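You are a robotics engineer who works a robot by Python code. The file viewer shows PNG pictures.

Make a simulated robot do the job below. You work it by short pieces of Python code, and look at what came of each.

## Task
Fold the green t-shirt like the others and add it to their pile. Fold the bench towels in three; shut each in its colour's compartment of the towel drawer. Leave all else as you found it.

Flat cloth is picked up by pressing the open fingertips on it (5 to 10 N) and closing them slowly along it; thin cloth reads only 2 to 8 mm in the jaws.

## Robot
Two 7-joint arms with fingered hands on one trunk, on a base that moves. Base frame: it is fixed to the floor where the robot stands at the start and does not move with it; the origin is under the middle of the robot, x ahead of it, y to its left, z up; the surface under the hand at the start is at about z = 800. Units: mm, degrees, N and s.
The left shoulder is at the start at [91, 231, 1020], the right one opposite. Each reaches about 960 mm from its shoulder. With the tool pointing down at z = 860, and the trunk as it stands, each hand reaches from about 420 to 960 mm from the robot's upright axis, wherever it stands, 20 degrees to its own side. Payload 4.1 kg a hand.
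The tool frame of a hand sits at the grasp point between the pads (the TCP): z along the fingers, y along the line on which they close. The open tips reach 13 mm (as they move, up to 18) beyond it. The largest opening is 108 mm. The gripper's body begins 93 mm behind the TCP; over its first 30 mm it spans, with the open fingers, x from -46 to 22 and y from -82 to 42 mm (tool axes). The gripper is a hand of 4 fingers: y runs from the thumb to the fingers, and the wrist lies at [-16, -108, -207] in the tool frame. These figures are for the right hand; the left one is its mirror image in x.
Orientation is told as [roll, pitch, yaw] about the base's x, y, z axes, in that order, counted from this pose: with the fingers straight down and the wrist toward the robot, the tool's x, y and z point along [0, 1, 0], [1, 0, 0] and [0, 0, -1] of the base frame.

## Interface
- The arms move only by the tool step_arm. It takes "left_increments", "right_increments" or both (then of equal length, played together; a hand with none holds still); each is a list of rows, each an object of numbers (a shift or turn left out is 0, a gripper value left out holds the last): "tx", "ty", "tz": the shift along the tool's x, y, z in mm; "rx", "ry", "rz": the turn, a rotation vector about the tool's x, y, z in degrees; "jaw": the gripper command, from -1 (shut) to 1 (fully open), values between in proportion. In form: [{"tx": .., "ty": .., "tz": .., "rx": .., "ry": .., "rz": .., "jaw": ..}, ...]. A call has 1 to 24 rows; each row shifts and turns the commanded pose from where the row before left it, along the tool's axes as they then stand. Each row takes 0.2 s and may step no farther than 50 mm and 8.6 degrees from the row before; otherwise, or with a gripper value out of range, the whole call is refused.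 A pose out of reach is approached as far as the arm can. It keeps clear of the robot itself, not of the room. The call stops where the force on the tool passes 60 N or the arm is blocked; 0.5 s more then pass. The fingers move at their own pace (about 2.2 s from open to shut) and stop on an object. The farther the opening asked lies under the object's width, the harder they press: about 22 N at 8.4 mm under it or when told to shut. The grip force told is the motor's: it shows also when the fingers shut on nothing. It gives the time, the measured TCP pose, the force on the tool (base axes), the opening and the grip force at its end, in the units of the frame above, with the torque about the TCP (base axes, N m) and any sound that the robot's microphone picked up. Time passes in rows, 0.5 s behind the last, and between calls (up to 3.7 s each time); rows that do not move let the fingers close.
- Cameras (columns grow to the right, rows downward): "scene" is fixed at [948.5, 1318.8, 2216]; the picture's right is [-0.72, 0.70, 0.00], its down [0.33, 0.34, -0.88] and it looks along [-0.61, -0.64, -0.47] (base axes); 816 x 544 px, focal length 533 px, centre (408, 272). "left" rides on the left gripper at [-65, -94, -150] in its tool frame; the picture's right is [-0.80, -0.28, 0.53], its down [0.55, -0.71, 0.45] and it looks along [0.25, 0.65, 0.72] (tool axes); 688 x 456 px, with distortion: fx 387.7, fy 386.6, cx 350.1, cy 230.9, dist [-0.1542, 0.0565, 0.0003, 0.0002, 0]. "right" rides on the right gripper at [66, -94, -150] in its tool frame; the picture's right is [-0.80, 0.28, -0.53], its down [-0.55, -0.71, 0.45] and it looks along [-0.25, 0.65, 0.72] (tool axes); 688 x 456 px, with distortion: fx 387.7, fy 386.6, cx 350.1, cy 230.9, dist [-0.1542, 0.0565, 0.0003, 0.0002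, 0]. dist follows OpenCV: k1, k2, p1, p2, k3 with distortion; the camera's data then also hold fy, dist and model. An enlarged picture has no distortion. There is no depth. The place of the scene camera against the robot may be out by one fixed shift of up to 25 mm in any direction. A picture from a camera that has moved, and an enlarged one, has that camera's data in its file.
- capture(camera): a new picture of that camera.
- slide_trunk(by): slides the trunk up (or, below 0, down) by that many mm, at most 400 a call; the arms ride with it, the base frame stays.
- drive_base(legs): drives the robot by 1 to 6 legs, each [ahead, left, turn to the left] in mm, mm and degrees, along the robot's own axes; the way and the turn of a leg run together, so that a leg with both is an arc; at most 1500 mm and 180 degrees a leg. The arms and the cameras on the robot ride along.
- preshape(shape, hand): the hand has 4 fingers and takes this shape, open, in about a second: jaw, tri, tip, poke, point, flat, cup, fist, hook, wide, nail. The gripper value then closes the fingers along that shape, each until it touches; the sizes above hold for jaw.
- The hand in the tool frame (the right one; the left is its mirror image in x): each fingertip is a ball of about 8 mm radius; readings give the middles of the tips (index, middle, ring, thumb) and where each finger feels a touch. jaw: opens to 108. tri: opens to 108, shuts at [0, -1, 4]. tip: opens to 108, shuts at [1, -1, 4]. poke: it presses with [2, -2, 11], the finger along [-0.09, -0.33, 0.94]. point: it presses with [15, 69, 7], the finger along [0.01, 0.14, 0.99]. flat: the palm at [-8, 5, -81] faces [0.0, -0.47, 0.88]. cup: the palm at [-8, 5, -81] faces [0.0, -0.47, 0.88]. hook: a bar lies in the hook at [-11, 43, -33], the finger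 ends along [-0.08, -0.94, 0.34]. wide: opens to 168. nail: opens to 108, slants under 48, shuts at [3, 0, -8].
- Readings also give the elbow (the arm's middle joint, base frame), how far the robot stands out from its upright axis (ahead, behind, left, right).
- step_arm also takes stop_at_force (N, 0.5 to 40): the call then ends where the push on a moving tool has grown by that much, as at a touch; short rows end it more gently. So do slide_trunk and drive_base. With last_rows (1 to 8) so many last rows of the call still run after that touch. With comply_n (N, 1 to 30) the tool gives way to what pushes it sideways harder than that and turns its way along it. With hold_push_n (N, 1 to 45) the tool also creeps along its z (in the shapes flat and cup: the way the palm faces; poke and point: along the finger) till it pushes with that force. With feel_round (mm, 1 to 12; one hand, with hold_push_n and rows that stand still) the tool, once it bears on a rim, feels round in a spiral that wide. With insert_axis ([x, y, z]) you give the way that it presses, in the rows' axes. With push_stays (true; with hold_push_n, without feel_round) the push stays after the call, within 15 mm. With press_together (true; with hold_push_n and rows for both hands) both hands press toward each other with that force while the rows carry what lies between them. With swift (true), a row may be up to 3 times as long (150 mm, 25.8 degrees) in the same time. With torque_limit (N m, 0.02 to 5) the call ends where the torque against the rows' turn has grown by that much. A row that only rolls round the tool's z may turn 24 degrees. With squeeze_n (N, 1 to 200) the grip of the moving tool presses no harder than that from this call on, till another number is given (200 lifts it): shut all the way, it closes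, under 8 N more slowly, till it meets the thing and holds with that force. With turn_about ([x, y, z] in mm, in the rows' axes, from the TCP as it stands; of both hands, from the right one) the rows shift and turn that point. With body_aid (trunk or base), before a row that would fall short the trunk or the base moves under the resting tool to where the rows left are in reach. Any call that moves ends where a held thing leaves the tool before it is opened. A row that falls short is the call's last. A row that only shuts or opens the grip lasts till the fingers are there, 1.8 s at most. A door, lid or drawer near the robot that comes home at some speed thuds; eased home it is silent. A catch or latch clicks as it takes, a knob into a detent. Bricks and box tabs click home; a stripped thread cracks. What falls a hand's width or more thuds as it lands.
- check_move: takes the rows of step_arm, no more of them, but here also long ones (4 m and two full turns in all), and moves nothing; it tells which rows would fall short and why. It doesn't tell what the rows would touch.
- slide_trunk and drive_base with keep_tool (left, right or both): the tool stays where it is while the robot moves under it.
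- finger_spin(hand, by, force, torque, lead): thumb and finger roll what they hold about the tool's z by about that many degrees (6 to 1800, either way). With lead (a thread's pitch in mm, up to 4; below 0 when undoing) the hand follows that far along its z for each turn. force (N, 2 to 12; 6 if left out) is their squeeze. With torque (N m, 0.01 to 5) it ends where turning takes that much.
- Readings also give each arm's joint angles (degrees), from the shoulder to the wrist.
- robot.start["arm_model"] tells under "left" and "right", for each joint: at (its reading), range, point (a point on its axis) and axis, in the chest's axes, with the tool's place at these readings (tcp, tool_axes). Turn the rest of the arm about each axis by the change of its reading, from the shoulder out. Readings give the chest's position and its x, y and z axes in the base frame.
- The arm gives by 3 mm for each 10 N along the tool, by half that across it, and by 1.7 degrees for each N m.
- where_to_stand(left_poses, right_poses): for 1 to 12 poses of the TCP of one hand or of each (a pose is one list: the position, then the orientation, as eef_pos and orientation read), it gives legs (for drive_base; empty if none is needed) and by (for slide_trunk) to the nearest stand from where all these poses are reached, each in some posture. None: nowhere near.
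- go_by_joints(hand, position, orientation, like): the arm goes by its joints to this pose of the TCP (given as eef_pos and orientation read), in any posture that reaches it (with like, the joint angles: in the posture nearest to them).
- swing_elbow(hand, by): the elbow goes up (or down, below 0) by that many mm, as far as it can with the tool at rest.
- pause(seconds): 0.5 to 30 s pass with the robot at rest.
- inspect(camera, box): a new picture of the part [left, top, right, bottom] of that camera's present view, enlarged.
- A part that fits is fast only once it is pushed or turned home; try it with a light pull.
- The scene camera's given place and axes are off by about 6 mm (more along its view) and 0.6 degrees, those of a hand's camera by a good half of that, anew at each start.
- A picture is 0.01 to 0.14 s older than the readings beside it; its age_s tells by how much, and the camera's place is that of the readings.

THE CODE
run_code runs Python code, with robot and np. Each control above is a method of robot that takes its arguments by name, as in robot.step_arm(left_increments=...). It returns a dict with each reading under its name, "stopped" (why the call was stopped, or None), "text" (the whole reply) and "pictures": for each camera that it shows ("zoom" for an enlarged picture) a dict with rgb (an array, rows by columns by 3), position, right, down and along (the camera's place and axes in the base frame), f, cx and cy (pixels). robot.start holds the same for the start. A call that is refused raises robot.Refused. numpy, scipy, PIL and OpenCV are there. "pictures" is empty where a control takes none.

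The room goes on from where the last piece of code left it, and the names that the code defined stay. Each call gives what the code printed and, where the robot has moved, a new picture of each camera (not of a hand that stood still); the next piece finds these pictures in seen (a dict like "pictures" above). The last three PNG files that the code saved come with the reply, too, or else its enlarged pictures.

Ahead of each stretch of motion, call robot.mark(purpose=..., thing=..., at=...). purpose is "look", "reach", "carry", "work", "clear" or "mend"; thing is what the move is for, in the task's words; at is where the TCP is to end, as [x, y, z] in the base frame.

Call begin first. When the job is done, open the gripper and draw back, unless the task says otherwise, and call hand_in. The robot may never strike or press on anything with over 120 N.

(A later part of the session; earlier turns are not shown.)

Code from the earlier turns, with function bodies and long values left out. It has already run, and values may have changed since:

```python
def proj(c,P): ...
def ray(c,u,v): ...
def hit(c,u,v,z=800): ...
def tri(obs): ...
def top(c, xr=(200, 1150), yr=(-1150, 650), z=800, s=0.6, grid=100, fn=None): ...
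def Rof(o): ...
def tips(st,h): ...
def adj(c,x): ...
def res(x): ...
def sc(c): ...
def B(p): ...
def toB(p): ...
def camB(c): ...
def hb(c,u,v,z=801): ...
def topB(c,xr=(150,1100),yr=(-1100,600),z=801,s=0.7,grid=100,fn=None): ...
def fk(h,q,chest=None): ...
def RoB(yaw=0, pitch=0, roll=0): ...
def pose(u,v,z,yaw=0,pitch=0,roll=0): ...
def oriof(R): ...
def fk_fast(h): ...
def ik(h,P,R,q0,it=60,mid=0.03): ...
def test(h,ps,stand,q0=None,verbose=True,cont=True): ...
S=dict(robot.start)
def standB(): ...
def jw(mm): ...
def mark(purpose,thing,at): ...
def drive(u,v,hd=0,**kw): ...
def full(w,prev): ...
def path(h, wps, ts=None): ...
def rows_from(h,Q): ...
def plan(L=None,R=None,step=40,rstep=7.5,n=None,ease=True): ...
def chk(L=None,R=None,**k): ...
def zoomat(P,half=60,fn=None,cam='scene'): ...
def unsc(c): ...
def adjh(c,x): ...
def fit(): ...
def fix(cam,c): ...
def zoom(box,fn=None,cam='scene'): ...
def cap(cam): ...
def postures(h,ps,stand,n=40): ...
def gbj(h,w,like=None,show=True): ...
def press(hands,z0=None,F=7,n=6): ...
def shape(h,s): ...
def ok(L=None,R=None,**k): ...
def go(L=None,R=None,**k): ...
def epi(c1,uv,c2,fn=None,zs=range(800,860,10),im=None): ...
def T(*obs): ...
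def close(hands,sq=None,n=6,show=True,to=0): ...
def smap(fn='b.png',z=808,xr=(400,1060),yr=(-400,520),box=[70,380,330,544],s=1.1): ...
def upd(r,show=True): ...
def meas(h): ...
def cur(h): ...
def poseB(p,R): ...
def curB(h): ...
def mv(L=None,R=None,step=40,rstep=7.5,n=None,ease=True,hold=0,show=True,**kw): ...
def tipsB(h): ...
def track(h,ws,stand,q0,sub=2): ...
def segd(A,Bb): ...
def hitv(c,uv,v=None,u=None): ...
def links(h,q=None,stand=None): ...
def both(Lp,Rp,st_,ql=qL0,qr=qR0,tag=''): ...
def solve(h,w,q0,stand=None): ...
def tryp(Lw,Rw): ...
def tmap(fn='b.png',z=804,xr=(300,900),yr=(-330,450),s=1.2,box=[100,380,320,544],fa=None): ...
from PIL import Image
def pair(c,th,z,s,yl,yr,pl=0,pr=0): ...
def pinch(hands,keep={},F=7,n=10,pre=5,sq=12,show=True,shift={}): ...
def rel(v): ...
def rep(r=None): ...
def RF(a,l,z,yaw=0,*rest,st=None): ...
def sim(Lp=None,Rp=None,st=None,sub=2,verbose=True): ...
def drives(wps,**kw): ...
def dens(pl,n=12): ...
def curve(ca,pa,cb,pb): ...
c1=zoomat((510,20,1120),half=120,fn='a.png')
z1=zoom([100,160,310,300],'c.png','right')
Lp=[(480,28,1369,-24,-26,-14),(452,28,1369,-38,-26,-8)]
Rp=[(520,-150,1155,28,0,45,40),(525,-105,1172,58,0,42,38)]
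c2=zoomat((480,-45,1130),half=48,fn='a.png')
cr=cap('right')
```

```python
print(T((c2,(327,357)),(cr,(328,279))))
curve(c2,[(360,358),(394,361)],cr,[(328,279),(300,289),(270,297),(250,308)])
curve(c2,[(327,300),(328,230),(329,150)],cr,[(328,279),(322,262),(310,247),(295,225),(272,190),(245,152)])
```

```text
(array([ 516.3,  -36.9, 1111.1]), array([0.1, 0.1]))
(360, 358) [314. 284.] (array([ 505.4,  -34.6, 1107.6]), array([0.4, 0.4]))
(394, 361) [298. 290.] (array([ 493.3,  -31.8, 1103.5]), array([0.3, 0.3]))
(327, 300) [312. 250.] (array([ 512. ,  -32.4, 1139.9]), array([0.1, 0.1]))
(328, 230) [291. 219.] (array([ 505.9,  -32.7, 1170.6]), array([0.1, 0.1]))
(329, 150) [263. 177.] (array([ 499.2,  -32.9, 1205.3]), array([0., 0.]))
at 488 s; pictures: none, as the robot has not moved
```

```python
Rp=[(535,-62,1178,68,0,36,36),(519,-40,1164,72,0,35,36),(495,-32,1129,72,0,35,36)]
o=sim(None,Rp)
r=go(R=Rp,step=22,show=False);print(tipsB('right')[[0,3]])
r=close(['right'],sq=18,n=4)
z2=zoom([220,200,490,380],'a.png','right')
print(np.linalg.norm(poseB(*meas('left'))[:3]-poseB(*meas('right'))[:3]))
```

```text
right err [0.0, 0.0, 0.0, 0.0, 0.0, 0.0, 0.0] elbow z [1157.0, 1171.0, 1187.0, 1182.0, 1177.0, 1160.0, 1145.0] 
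 [[ 85.  43. -35.  71. 122. -89.  14.]
 [ 92.  34. -36.  58. 119. -97.   2.]
 [ 91.  33. -37.  61. 119. -96.   2.]
 [ 86.  35. -38.  74. 119. -91.   6.]]
[[ 500.6   -5.8 1124.7]
 [ 487.1  -55.9 1126.2]]
  L [451.3, 27.0, 1369.6, -38.3, -26.1, -7.7] F [0.8, -0.5, 0.4] w 1.2 g 18.3 q [112, 70, -56, 109, 99, -60, 42]
  R [495.2, -31.3, 1129.3, 72.1, -0.2, 34.8] F [0.6, 0.8, 0.2] w 7.7 g 17.8 q [86, 35, -38, 74, 120, -90, 6]
  t 493.1 stand [-120.0, -45.6, 1095.6, 0.5]
  elbows [ 191.  429. 1316.] [ 338. -371. 1145.]
251.15312062564536
at 493 s; pictures: scene, right, a.png
```

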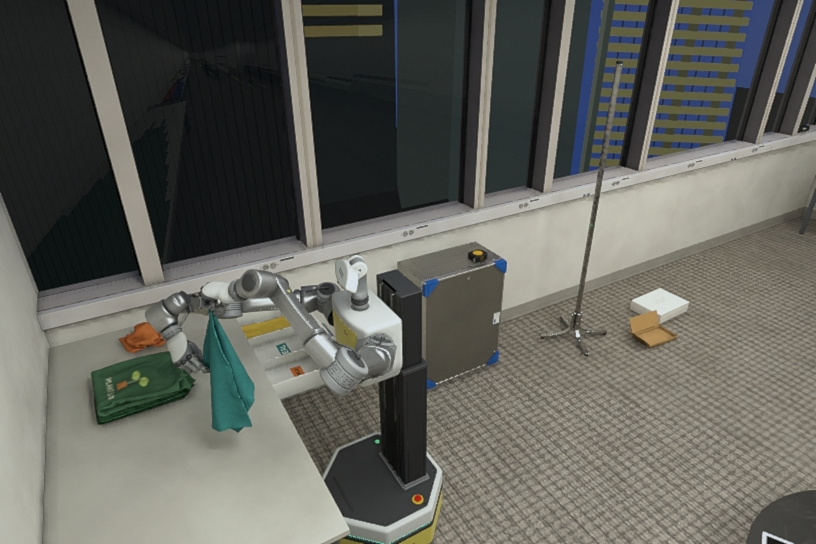

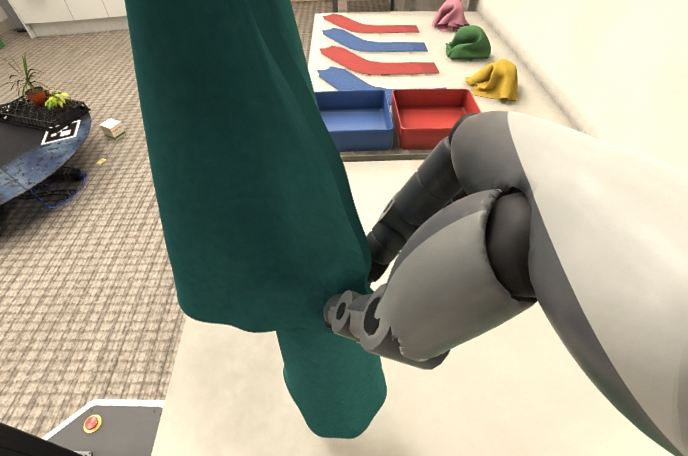

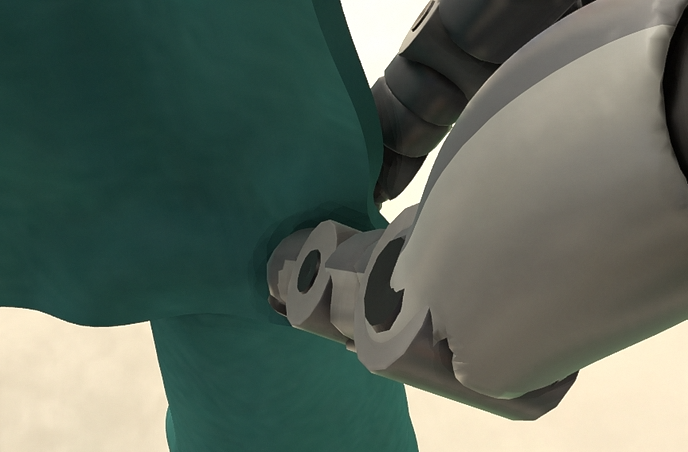

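```python
mark('work','teal towel: spread it and lay it on the bench',(735,72,1275))
Lp=[(490,55,1345,-24,-27,-8),(600,70,1305,-8,-28,-10),(735,72,1285,-3,-28,-10)]
Rp=[(520,-128,1195,46,-8,28),(605,-168,1285,14,-22,14),(735,-172,1285,3,-28,10)]
o=sim(Lp,Rp)
Qs,_=plan(Lp,Rp,step=30);print(np.linalg.norm(Qs['left'][:,:3]-Qs['right'][:,:3],axis=1).round())
r=go(L=Lp,R=Rp,step=30,rstep=6)
c1=zoom([60,300,330,480],'a.png')
```

```text
left err [0.0, 0.0, 0.0, 0.0, 0.0, 0.0, 0.0] elbow z [1317.0, 1315.0, 1312.0, 1304.0, 1294.0, 1285.0, 1275.0] 
 [[112.  69. -56. 108.  99. -59.  42.]
 [112.  71. -63. 112.  84. -60.  56.]
 [108.  63. -70. 102.  67. -61.  68.]
 [107.  47. -74.  73.  65. -54.  58.]]
right err [0.0, 0.0, 0.0, 0.0, 0.0, 0.0, 0.0] elbow z [1146.0, 1154.0, 1168.0, 1198.0, 1229.0, 1229.0, 1231.0] 
 [[ 86.  35. -38.  74. 120. -90.   5.]
 [ 83.  55. -36.  92. 110. -75.  23.]
 [ 94.  59. -48.  97.  74. -69.  52.]
 [ 98.  46. -57.  73.  57. -63.  51.]]
dist [225, 229, 239, 228, 239, 241, 244]
[246. 241. 239. 240. 239. 236. 233. 232. 233. 236. 238. 240. 241. 243.
 243. 244. 244.]
  L [734.0, 75.2, 1284.4, -2.8, -28.0, -10.0] F [-0.1, -0.1, 0.5] w 1.2 g 17.8 q [107, 49, -74, 75, 65, -54, 59]
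  R [734.6, -172.8, 1285.1, 3.1, -27.8, 9.8] F [1.4, 0.2, -0.2] w 5.9 g 18.1 q [98, 46, -56, 74, 57, -64, 51]
  t 497.8 stand [-120.0, -45.6, 1097.2, 0.5]
  elbows [ 293.  326. 1279.] [ 314. -408. 1229.]
at 498 s; pictures: scene, right, left, a.png
```

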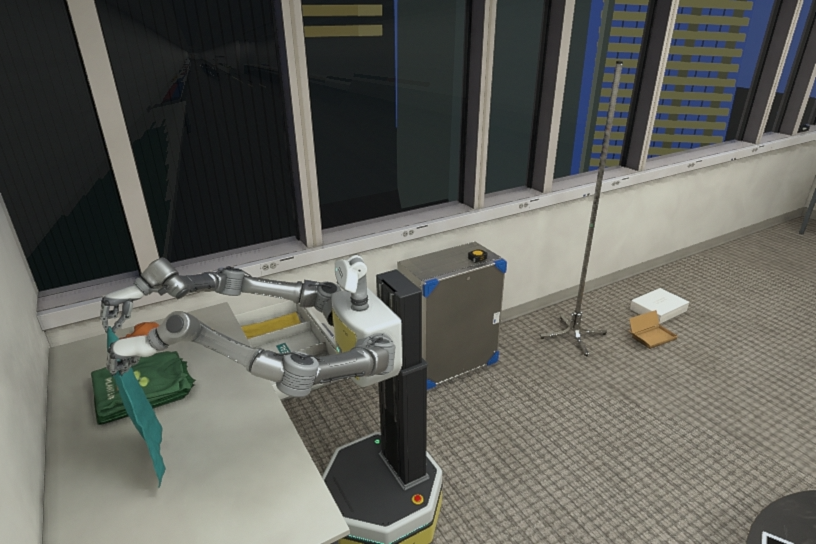

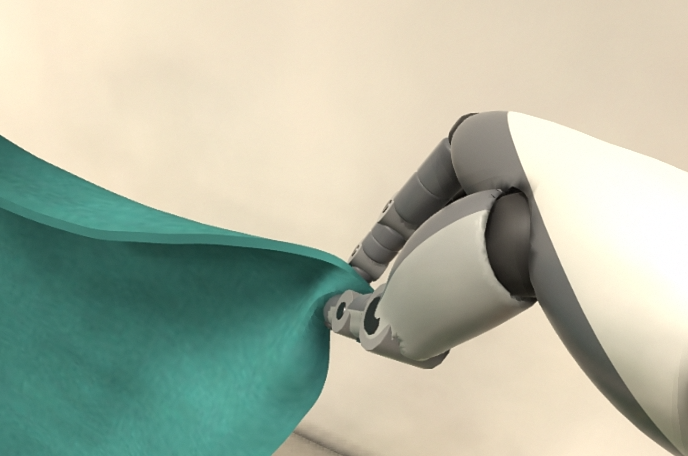

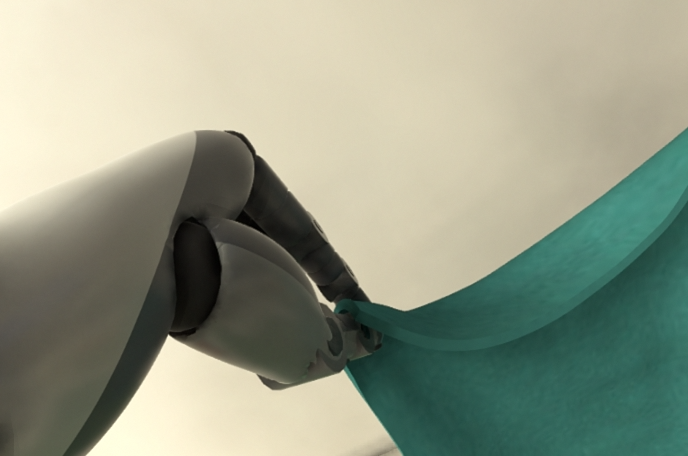

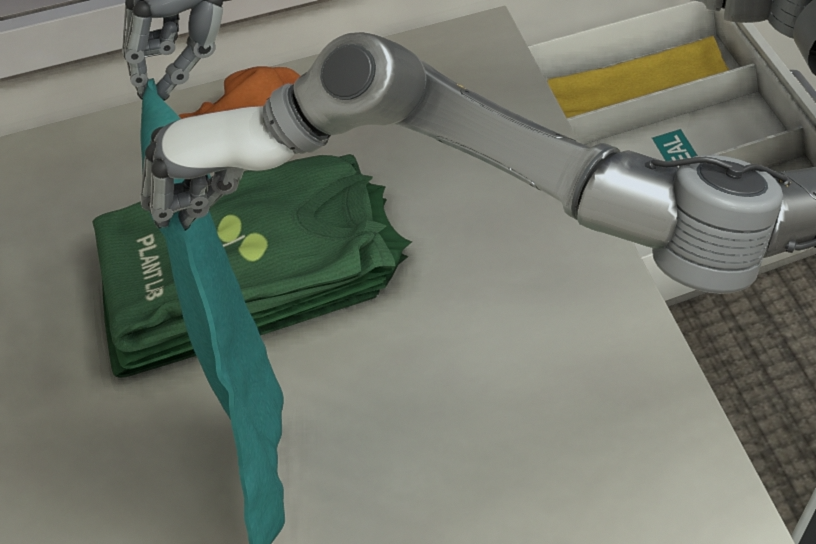

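```python
def sym(w,vc,half,yin=0,rl=0,op=None):
    u,z,p=w;e=() if op is None else (op,)
    return (u,vc+half,z,-yin,p,-rl,*e),(u,vc-half,z,yin,p,rl,*e)
A=[sym((742,1248,-26),-48,127,3,8),sym((600,1100,-14),-48,128,5,5),sym((440,950,3),-48,128,8,3)]
Lp=[a[0] for a in A];Rp=[a[1] for a in A]
o=sim(Lp,Rp)
mark('work','teal towel: lay it down',Lp[-1])
r=go(L=Lp,R=Rp,step=30)
c=tmap(fa='a.png')
```

```text
left err [0.0, 0.0, 0.0, 0.0, 0.0, 0.0, 0.0] elbow z [1276.0, 1269.0, 1263.0, 1246.0, 1228.0, 1212.0, 1190.0] 
 [[107.  47. -74.  73.  65. -54.  58.]
 [104.  47. -76.  74.  64. -54.  58.]
 [ 96.  61. -78. 111.  59. -65.  77.]
 [ 88.  65. -82. 135.  60. -72.  89.]]
right err [0.0, 0.0, 0.0, 0.0, 0.0, 0.0, 0.0] elbow z [1229.0, 1221.0, 1214.0, 1183.0, 1157.0, 1135.0, 1109.0] 
 [[ 97.  46. -56.  73.  57. -63.  51.]
 [ 95.  45. -57.  74.  55. -63.  52.]
 [ 81.  57. -57. 111.  55. -77.  69.]
 [ 70.  62. -61. 136.  59. -84.  82.]]
dist [244, 249, 254, 255, 256, 256, 256]
  L [439.1, 81.5, 950.0, -7.7, 3.3, -2.9] F [0.2, -0.9, 0.0] w 1.2 g 17.5 q [89, 66, -83, 136, 60, -71, 90]
  R [439.1, -178.3, 949.3, 8.2, 3.2, 3.0] F [-0.2, 0.6, -0.7] w 5.9 g 18.2 q [71, 62, -61, 136, 59, -84, 82]
  t 502.6 stand [-120.0, -45.6, 1098.3, 0.5]
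  elbows [ 236.  446. 1199.] [ 249. -539. 1110.]
at 503 s; pictures: scene, right, left, a.png, b.png
```

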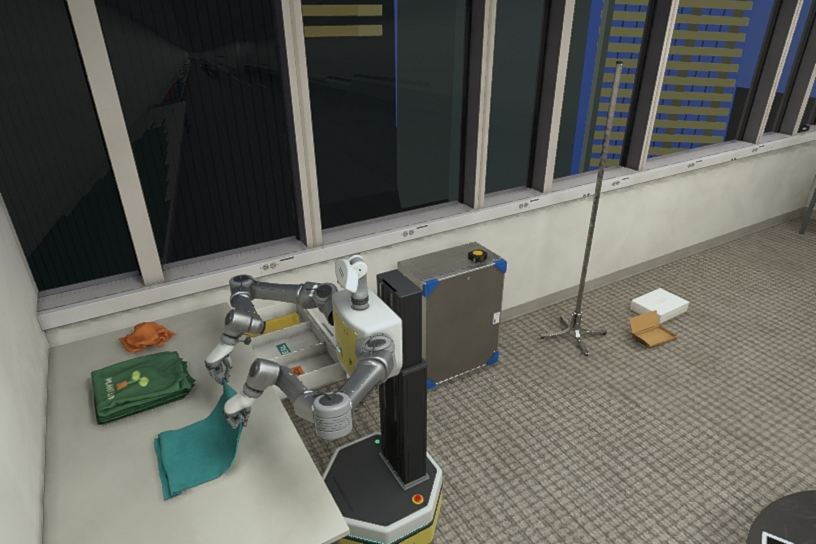

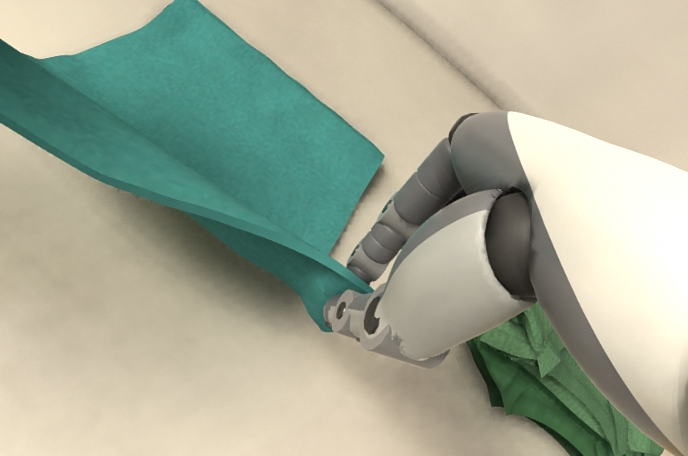

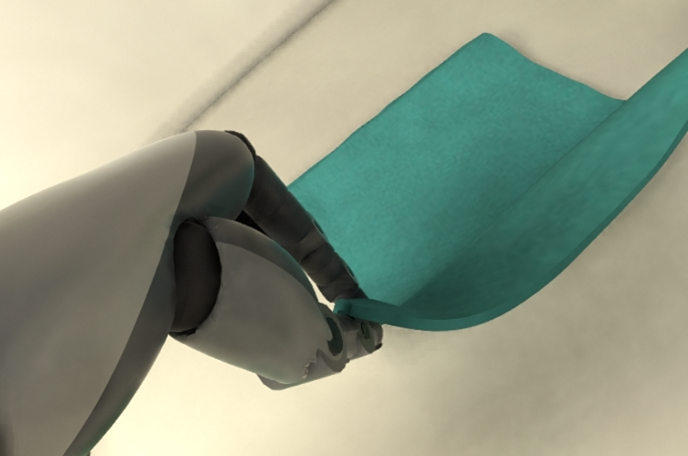

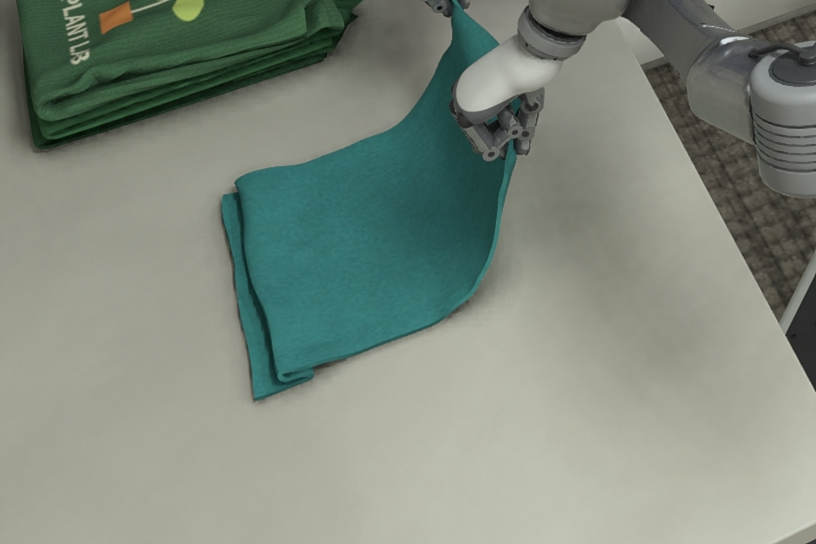

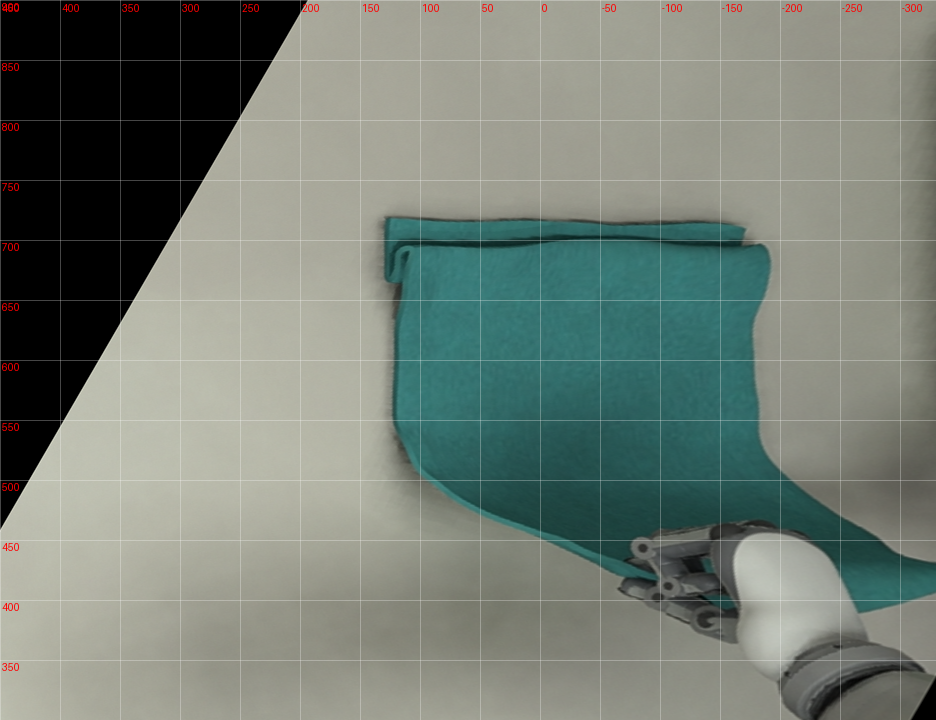

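```python
A=[sym((600,1125,-14),-48,128,5,5),sym((715,1255,-28),-48,128,3,8),sym((785,1272,-34),-48,128,3,8)]
mark('mend','teal towel: pleat at its free end, lift and lay again',A[-1][0])
r=go(L=[a[0] for a in A],R=[a[1] for a in A],step=30)
```

```text
L [784.8, 82.7, 1271.7, -2.7, -33.6, -8.0] F [-1.6, -0.7, -0.1] w 1.2 g 18.0 q [104, 45, -76, 66, 58, -47, 58]
  R [785.3, -177.5, 1271.3, 3.0, -33.8, 7.8] F [0.1, -0.2, -0.8] w 5.9 g 18.3 q [96, 41, -57, 65, 49, -55, 50]
  t 507.6 stand [-120.0, -45.6, 1097.2, 0.5]
  elbows [ 308.  303. 1257.] [ 325. -386. 1213.]
at 508 s; pictures: scene, right, left
```

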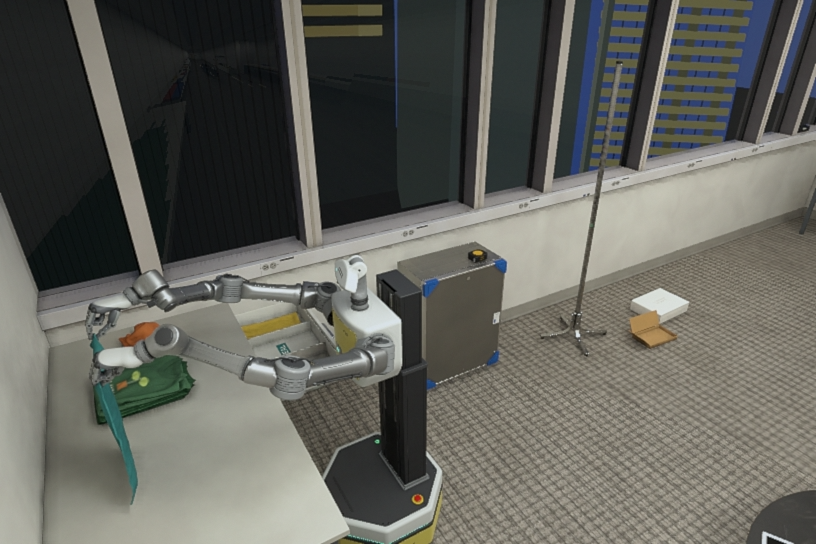

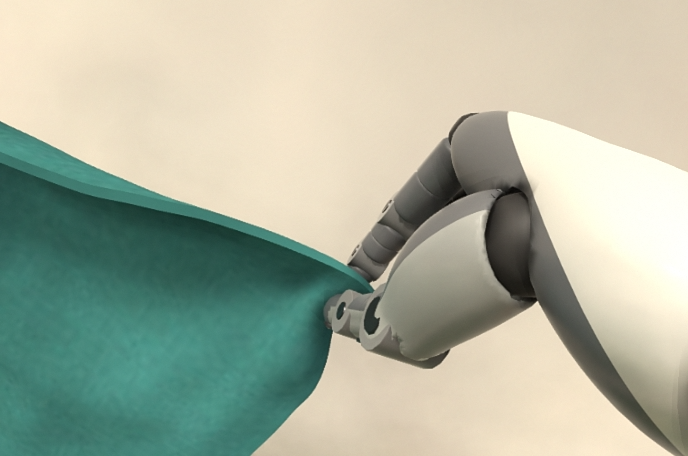

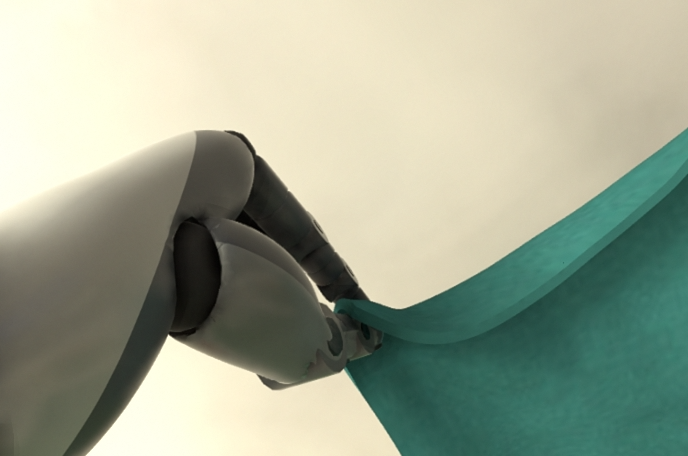

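```python
c1=zoom([70,380,250,500],'a.png')
for v in (120,):print(np.round(proj(c1,B((785,v,820)))),np.round(proj(c1,B((785,-178,820)))))
```

```text
[314. 565.] [272. 282.]
at 511 s; pictures: a.png
```

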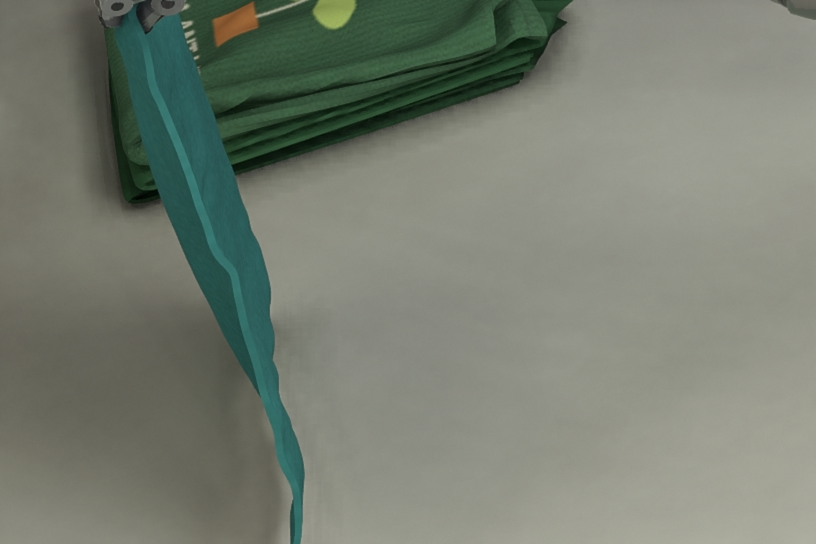

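```python
A=[sym((750,1256,-31),-48,128,3,8),sym((705,1224,-26),-48,128,3,7),sym((585,1108,-13),-48,128,5,5),sym((445,960,3),-48,128,8,3)]
mark('work','teal towel: lay it down',A[-1][0])
r=go(L=[a[0] for a in A],R=[a[1] for a in A],step=27)
c=tmap(fa='a.png')
```

```text
L [443.7, 82.8, 960.5, -7.7, 3.5, -2.9] F [1.4, -0.7, 0.1] w 1.2 g 18.0 q [90, 67, -82, 135, 62, -72, 89]
  R [442.2, -177.1, 959.6, 7.9, 3.1, 3.1] F [-0.6, -0.5, 0.5] w 6.1 g 18.5 q [72, 62, -60, 135, 61, -85, 82]
  t 515.9 stand [-120.0, -45.6, 1096.1, 0.5]
  elbows [ 240.  444. 1201.] [ 250. -539. 1112.]
at 516 s; pictures: scene, right, left, a.png, b.png
```

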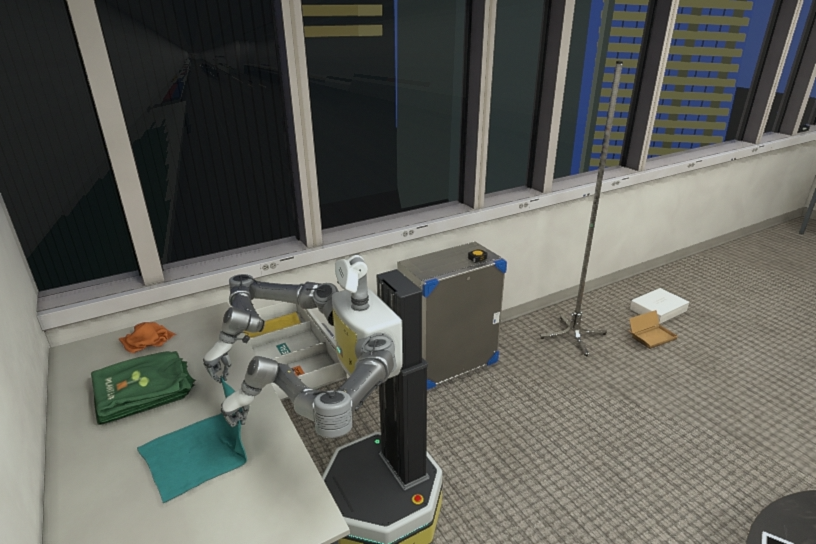

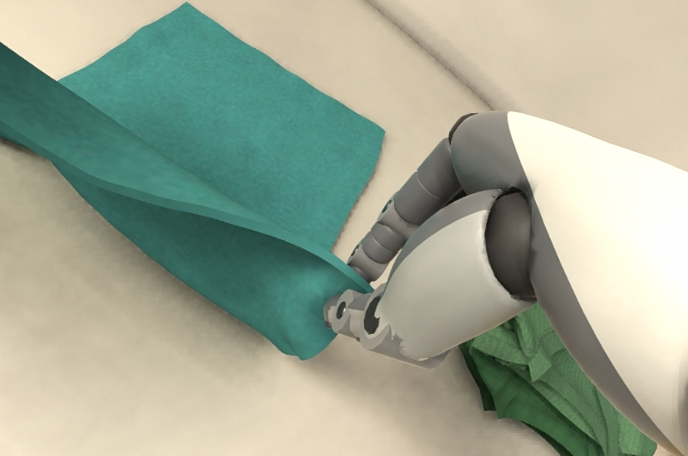

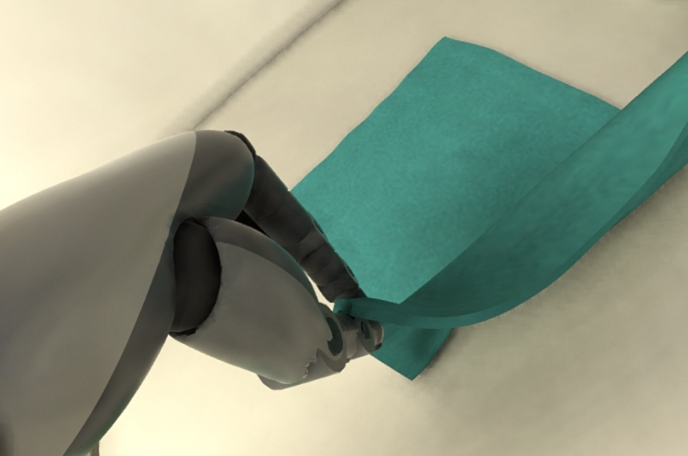

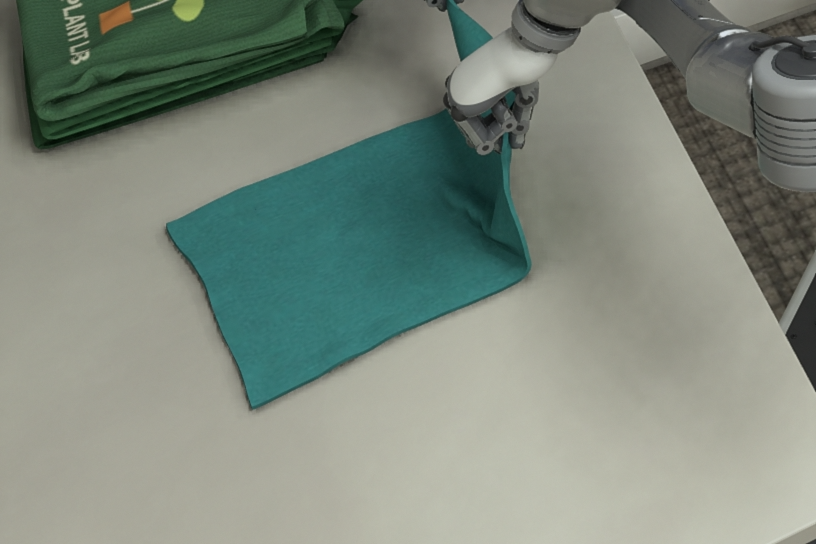

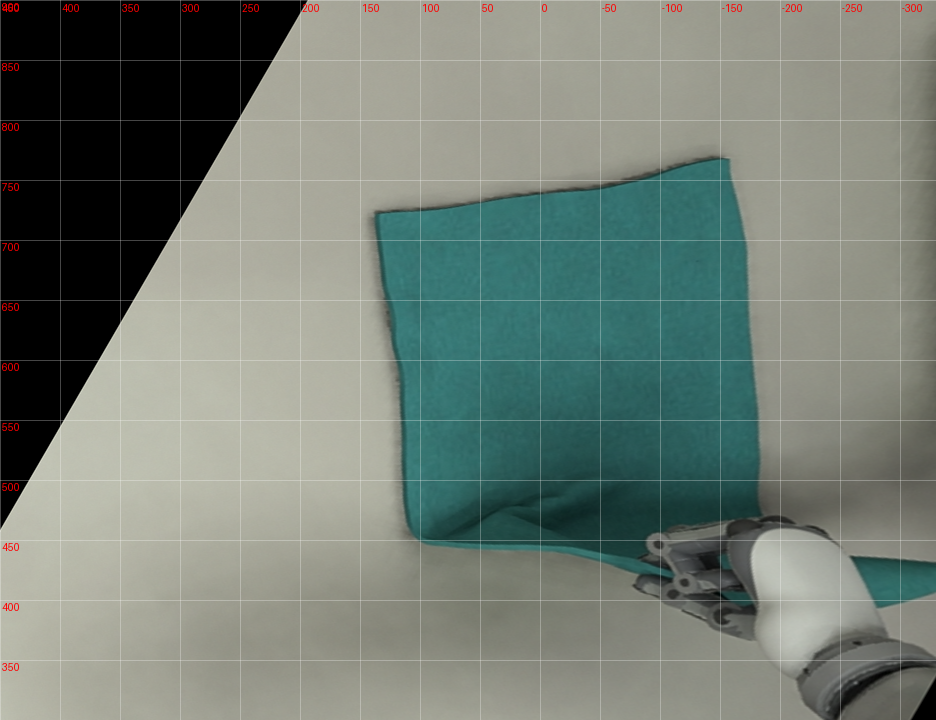

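```python
Lp=[(428,88,925,-6,8,-3),(455,97,878,-2,14,-2),(516,105,829,3,20,0)];Rp=[(455,-172,935,9,8,3),(508,-162,888,9,14,2),(575,-153,829,8,20,0)]
o=sim(Lp,Rp,verbose=False);print([(o[h][0].max().round(),o[h][1][:,1,2].min().round()) for h in o])
mark('work','teal towel: fold the first third',Lp[-1])
r=go(L=Lp,R=Rp,step=24)
c=tmap(fa='a.png',z=808)
```

```text
dist [256, 258, 262, 263, 265, 265, 265]
[(np.float64(0.0), np.float64(1137.0)), (np.float64(0.0), np.float64(1064.0))]
  L [515.9, 105.2, 828.2, 3.2, 20.2, -0.0] F [0.2, 0.1, -0.6] w 1.7 g 17.5 q [83, 54, -88, 110, 72, -70, 80]
  R [574.2, -154.9, 827.4, 8.1, 20.5, -0.1] F [-0.1, 1.1, -1.0] w 6.0 g 18.0 q [73, 42, -69, 93, 68, -79, 58]
  t 519.6 stand [-120.0, -45.6, 1097.0, 0.5]
  elbows [ 289.  396. 1138.] [ 316. -435. 1062.]
at 520 s; pictures: scene, right, left, a.png, b.png
```

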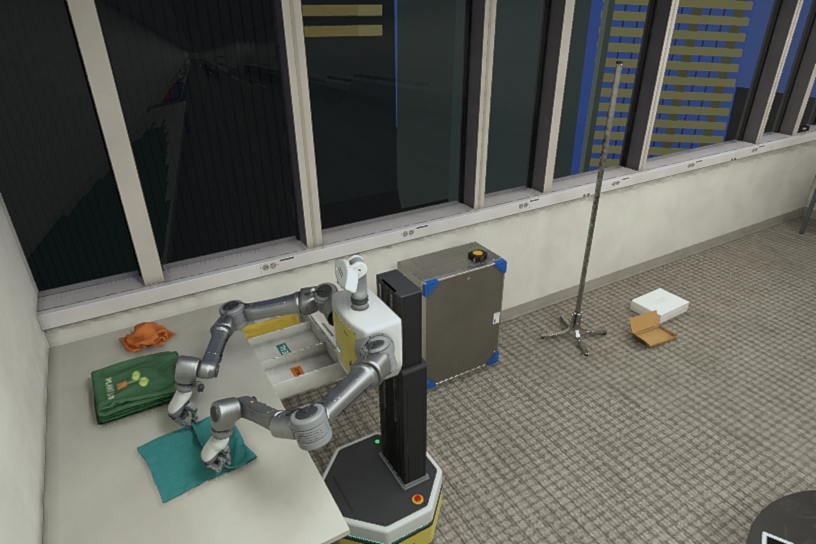

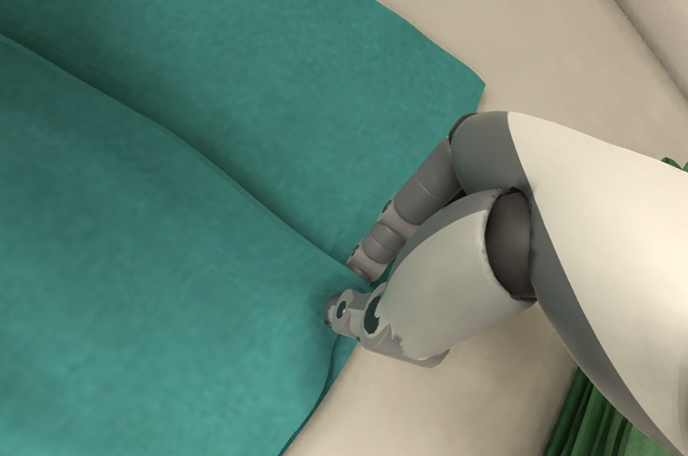

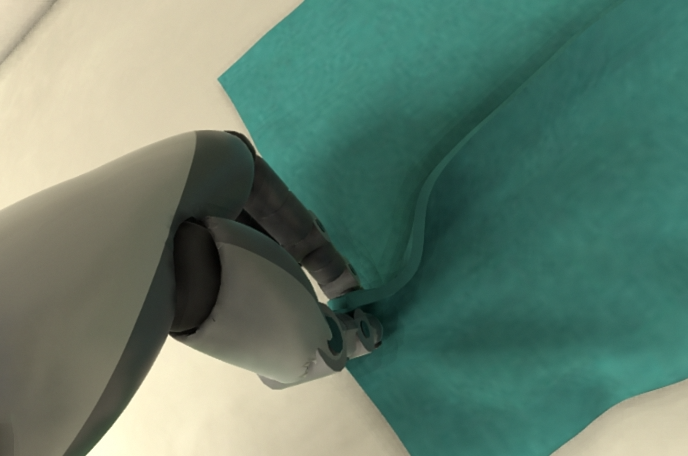

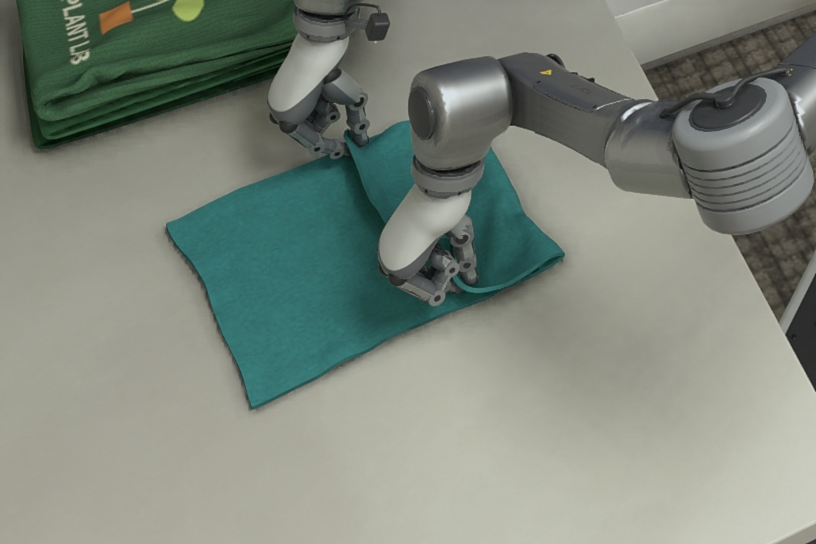

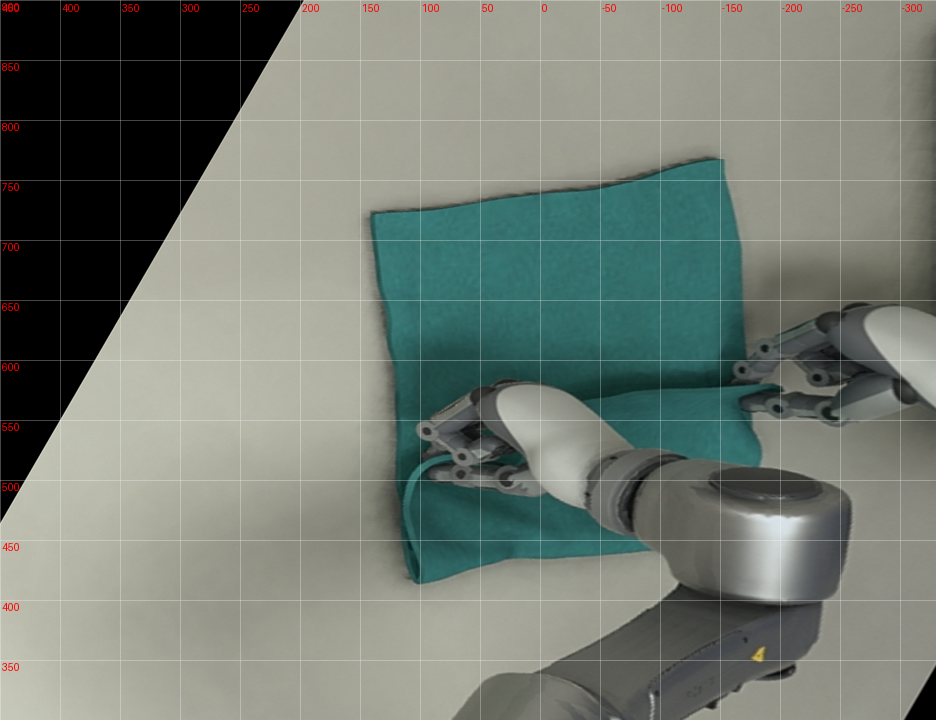

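```python
mark('clear','teal towel',(560,108,850))
Lp=[(524,106,830,4,12,0,20),(545,108,832,5,4,0,32),(575,110,850,5,2,0,36),(650,114,885,5,0,0,36),(690,116,870,5,1,0,36)]
Rp=[(583,-153,830,8,12,0,20),(600,-152,836,7,4,0,32),(625,-149,855,7,2,0,36),(695,-142,885,8,0,0,36),(735,-139,870,8,1,0,36)]
o=sim(Lp,Rp,verbose=False);print([(o[h][0].max().round(),o[h][1][:,1,2].min().round(),o[h][2][-1].round()) for h in o])
r=go(L=Lp,R=Rp,step=26)
c=tmap(fa='a.png',z=806)
```

```text
dist [265, 265, 266, 266, 266, 265, 264, 262, 260, 259, 259]
[(np.float64(0.0), np.float64(1120.0), array([ 84.,  43., -88.,  82.,  60., -60.,  73.])), (np.float64(0.0), np.float64(1047.0), array([ 78.,  31., -71.,  64.,  59., -60.,  47.]))]
  L [689.4, 119.5, 867.9, 5.2, 1.3, -0.0] F [-0.1, -0.1, -1.7] w 35.3 g 0.0 q [84, 45, -88, 84, 59, -60, 74]
  R [733.0, -139.8, 869.3, 8.0, 1.2, 0.0] F [-0.5, 0.3, 0.6] w 34.8 g 0.1 q [78, 31, -70, 66, 58, -62, 48]
  t 522.5 stand [-120.0, -45.6, 1096.9, 0.5]
  elbows [ 318.  343. 1128.] [ 342. -360. 1069.]
at 522 s; pictures: scene, right, left, a.png, b.png
```

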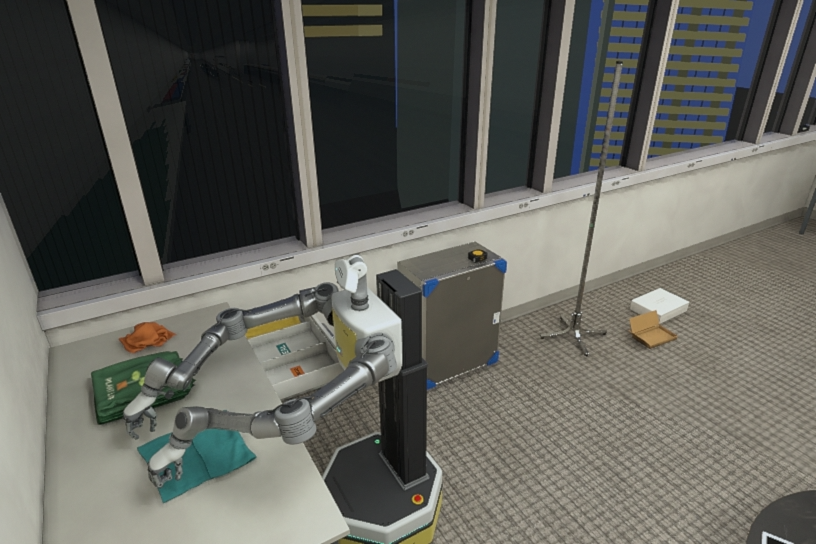

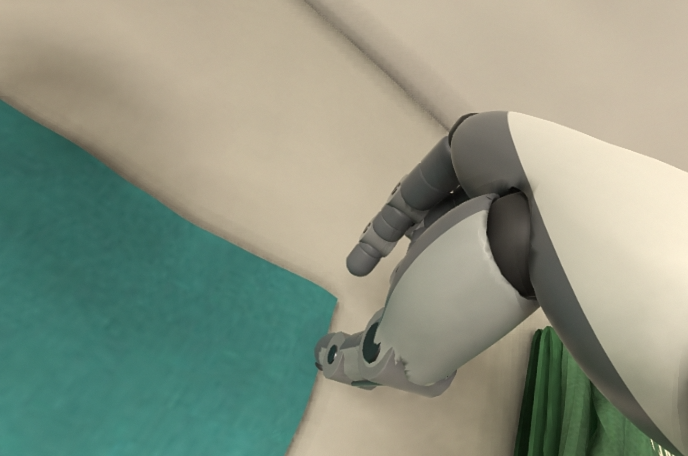

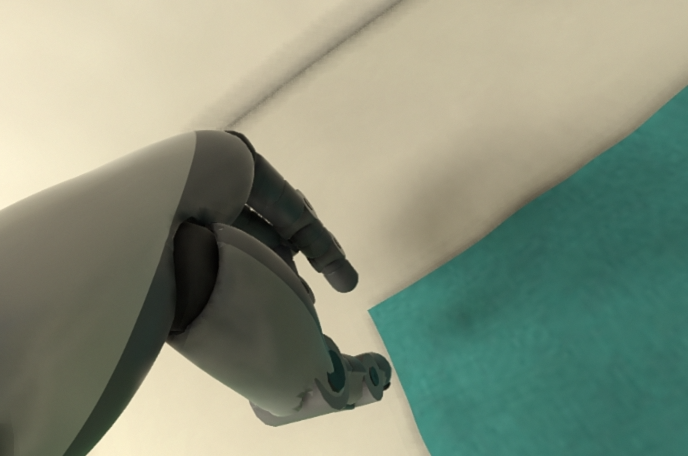

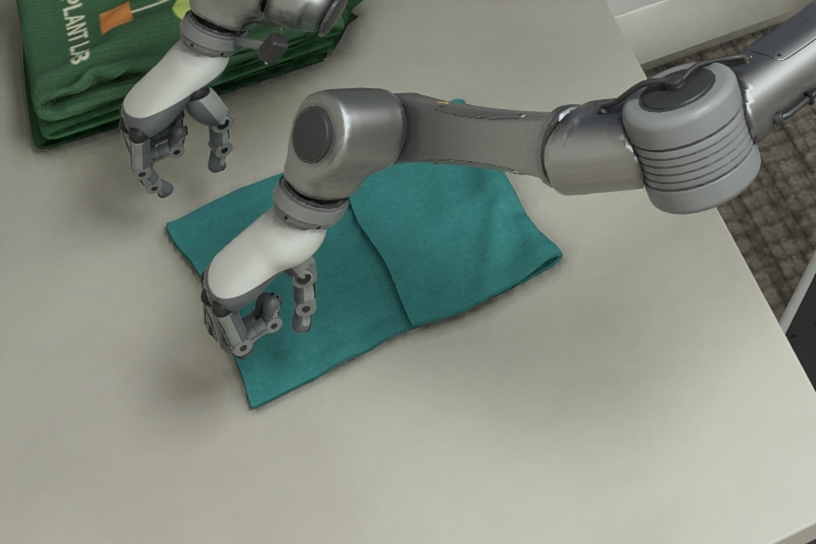

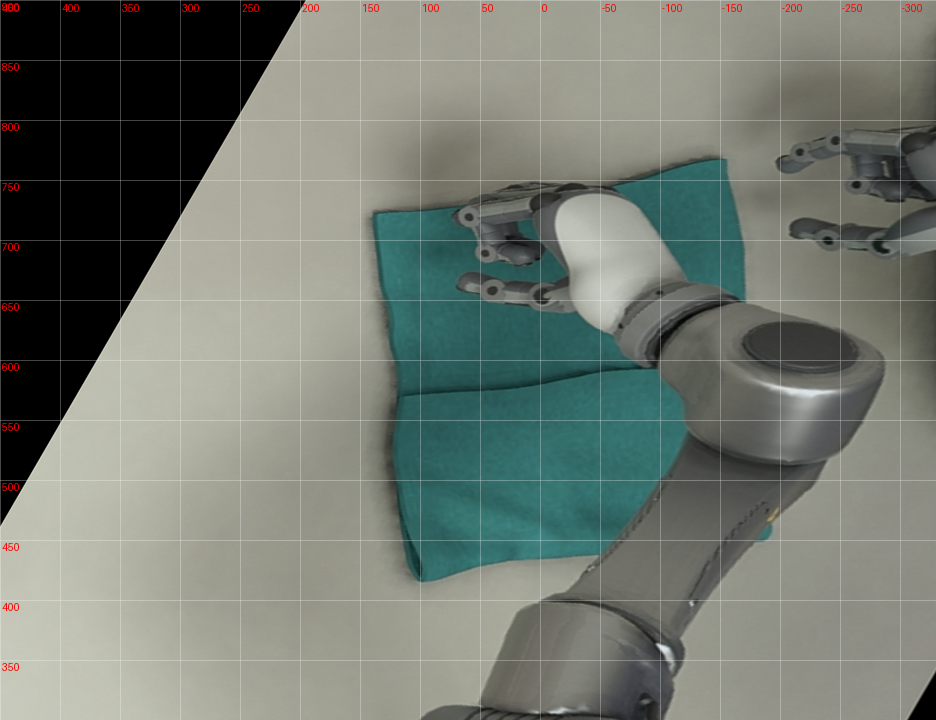

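```python
cl=cap('left');cr=cap('right');print(hb(cl,368,310,804),hb(cr,337,298,804))
mark('work','teal towel: fold the last third over',(471,92,840))
r=go(L=[(701,114,820,5,2,0,36)],R=[(745,-137,820,8,2,0,36)],step=20,show=False)
print(tipsB('left')[[0,3]],tipsB('right')[[0,3]])
r=pinch(['left','right'],keep={'left':-0.7,'right':-0.7},F=5,sq=14,pre=3,n=8)
if S['left_width']>1.5 and S['right_width']>1.5:
    Lp=[(672,111,866,5,-2,0),(595,103,904,5,-10,0),(518,96,882,5,-17,0),(471,92,840,5,-20,0)];Rp=[(715,-141,866,8,-2,0),(635,-148,906,8,-10,0),(553,-156,884,8,-17,0),(504,-161,840,8,-20,0)]
    o=sim(Lp,Rp,verbose=False);print([(o[h][0].max().round(),o[h][1][:,1,2].min().round(),o[h][2][-1].round()) for h in o])
    r=go(L=Lp,R=Rp,step=28)
    c=tmap(fa='a.png',z=812)
```

```text
[721.90300072 139.57283373 804.        ] [ 769.98885209 -153.84715048  804.        ]
[[725.5 118.2 814.6]
 [675.  117.1 816.8]] [[ 768.2 -134.8  812.1]
 [ 718.3 -144.1  816.9]]
  L [689.5, 115.3, 813.7, 5.1, 1.7, 0.1] F [-0.1, -0.5, 5.9] w 14.8 g 14.1 q [80, 42, -90, 80, 56, -56, 75]
  R [733.5, -140.4, 813.8, 8.1, 2.1, -0.1] F [1.4, 1.0, 6.1] w 12.2 g 13.7 q [75, 28, -70, 61, 56, -58, 47]
  t 526.6 stand [-120.0, -45.6, 1097.3, 0.5]
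  elbows [ 323.  333. 1098.] [ 338. -348. 1038.]
dist [259, 258, 256, 255, 254, 254, 254, 255, 255]
[(np.float64(0.0), np.float64(1069.0), array([ 71.,  54., -96., 132.,  10., -89., 112.])), (np.float64(0.0), np.float64(980.0), array([ 52.,  53., -72., 127.,   7., -76.,  86.]))]
  L [471.6, 90.7, 839.1, 4.9, -19.4, 0.1] F [0.6, 0.5, 0.0] w 9.7 g 14.0 q [71, 55, -96, 133, 10, -89, 112]
  R [502.5, -160.7, 837.4, 8.0, -19.9, 0.1] F [1.0, -0.7, -0.2] w 5.6 g 13.6 q [52, 52, -71, 127, 7, -76, 85]
  t 529.8 stand [-120.0, -45.6, 1096.1, 0.5]
  elbows [ 267.  422. 1072.] [ 232. -523.  971.]
at 530 s; pictures: scene, right, left, a.png, b.png
```

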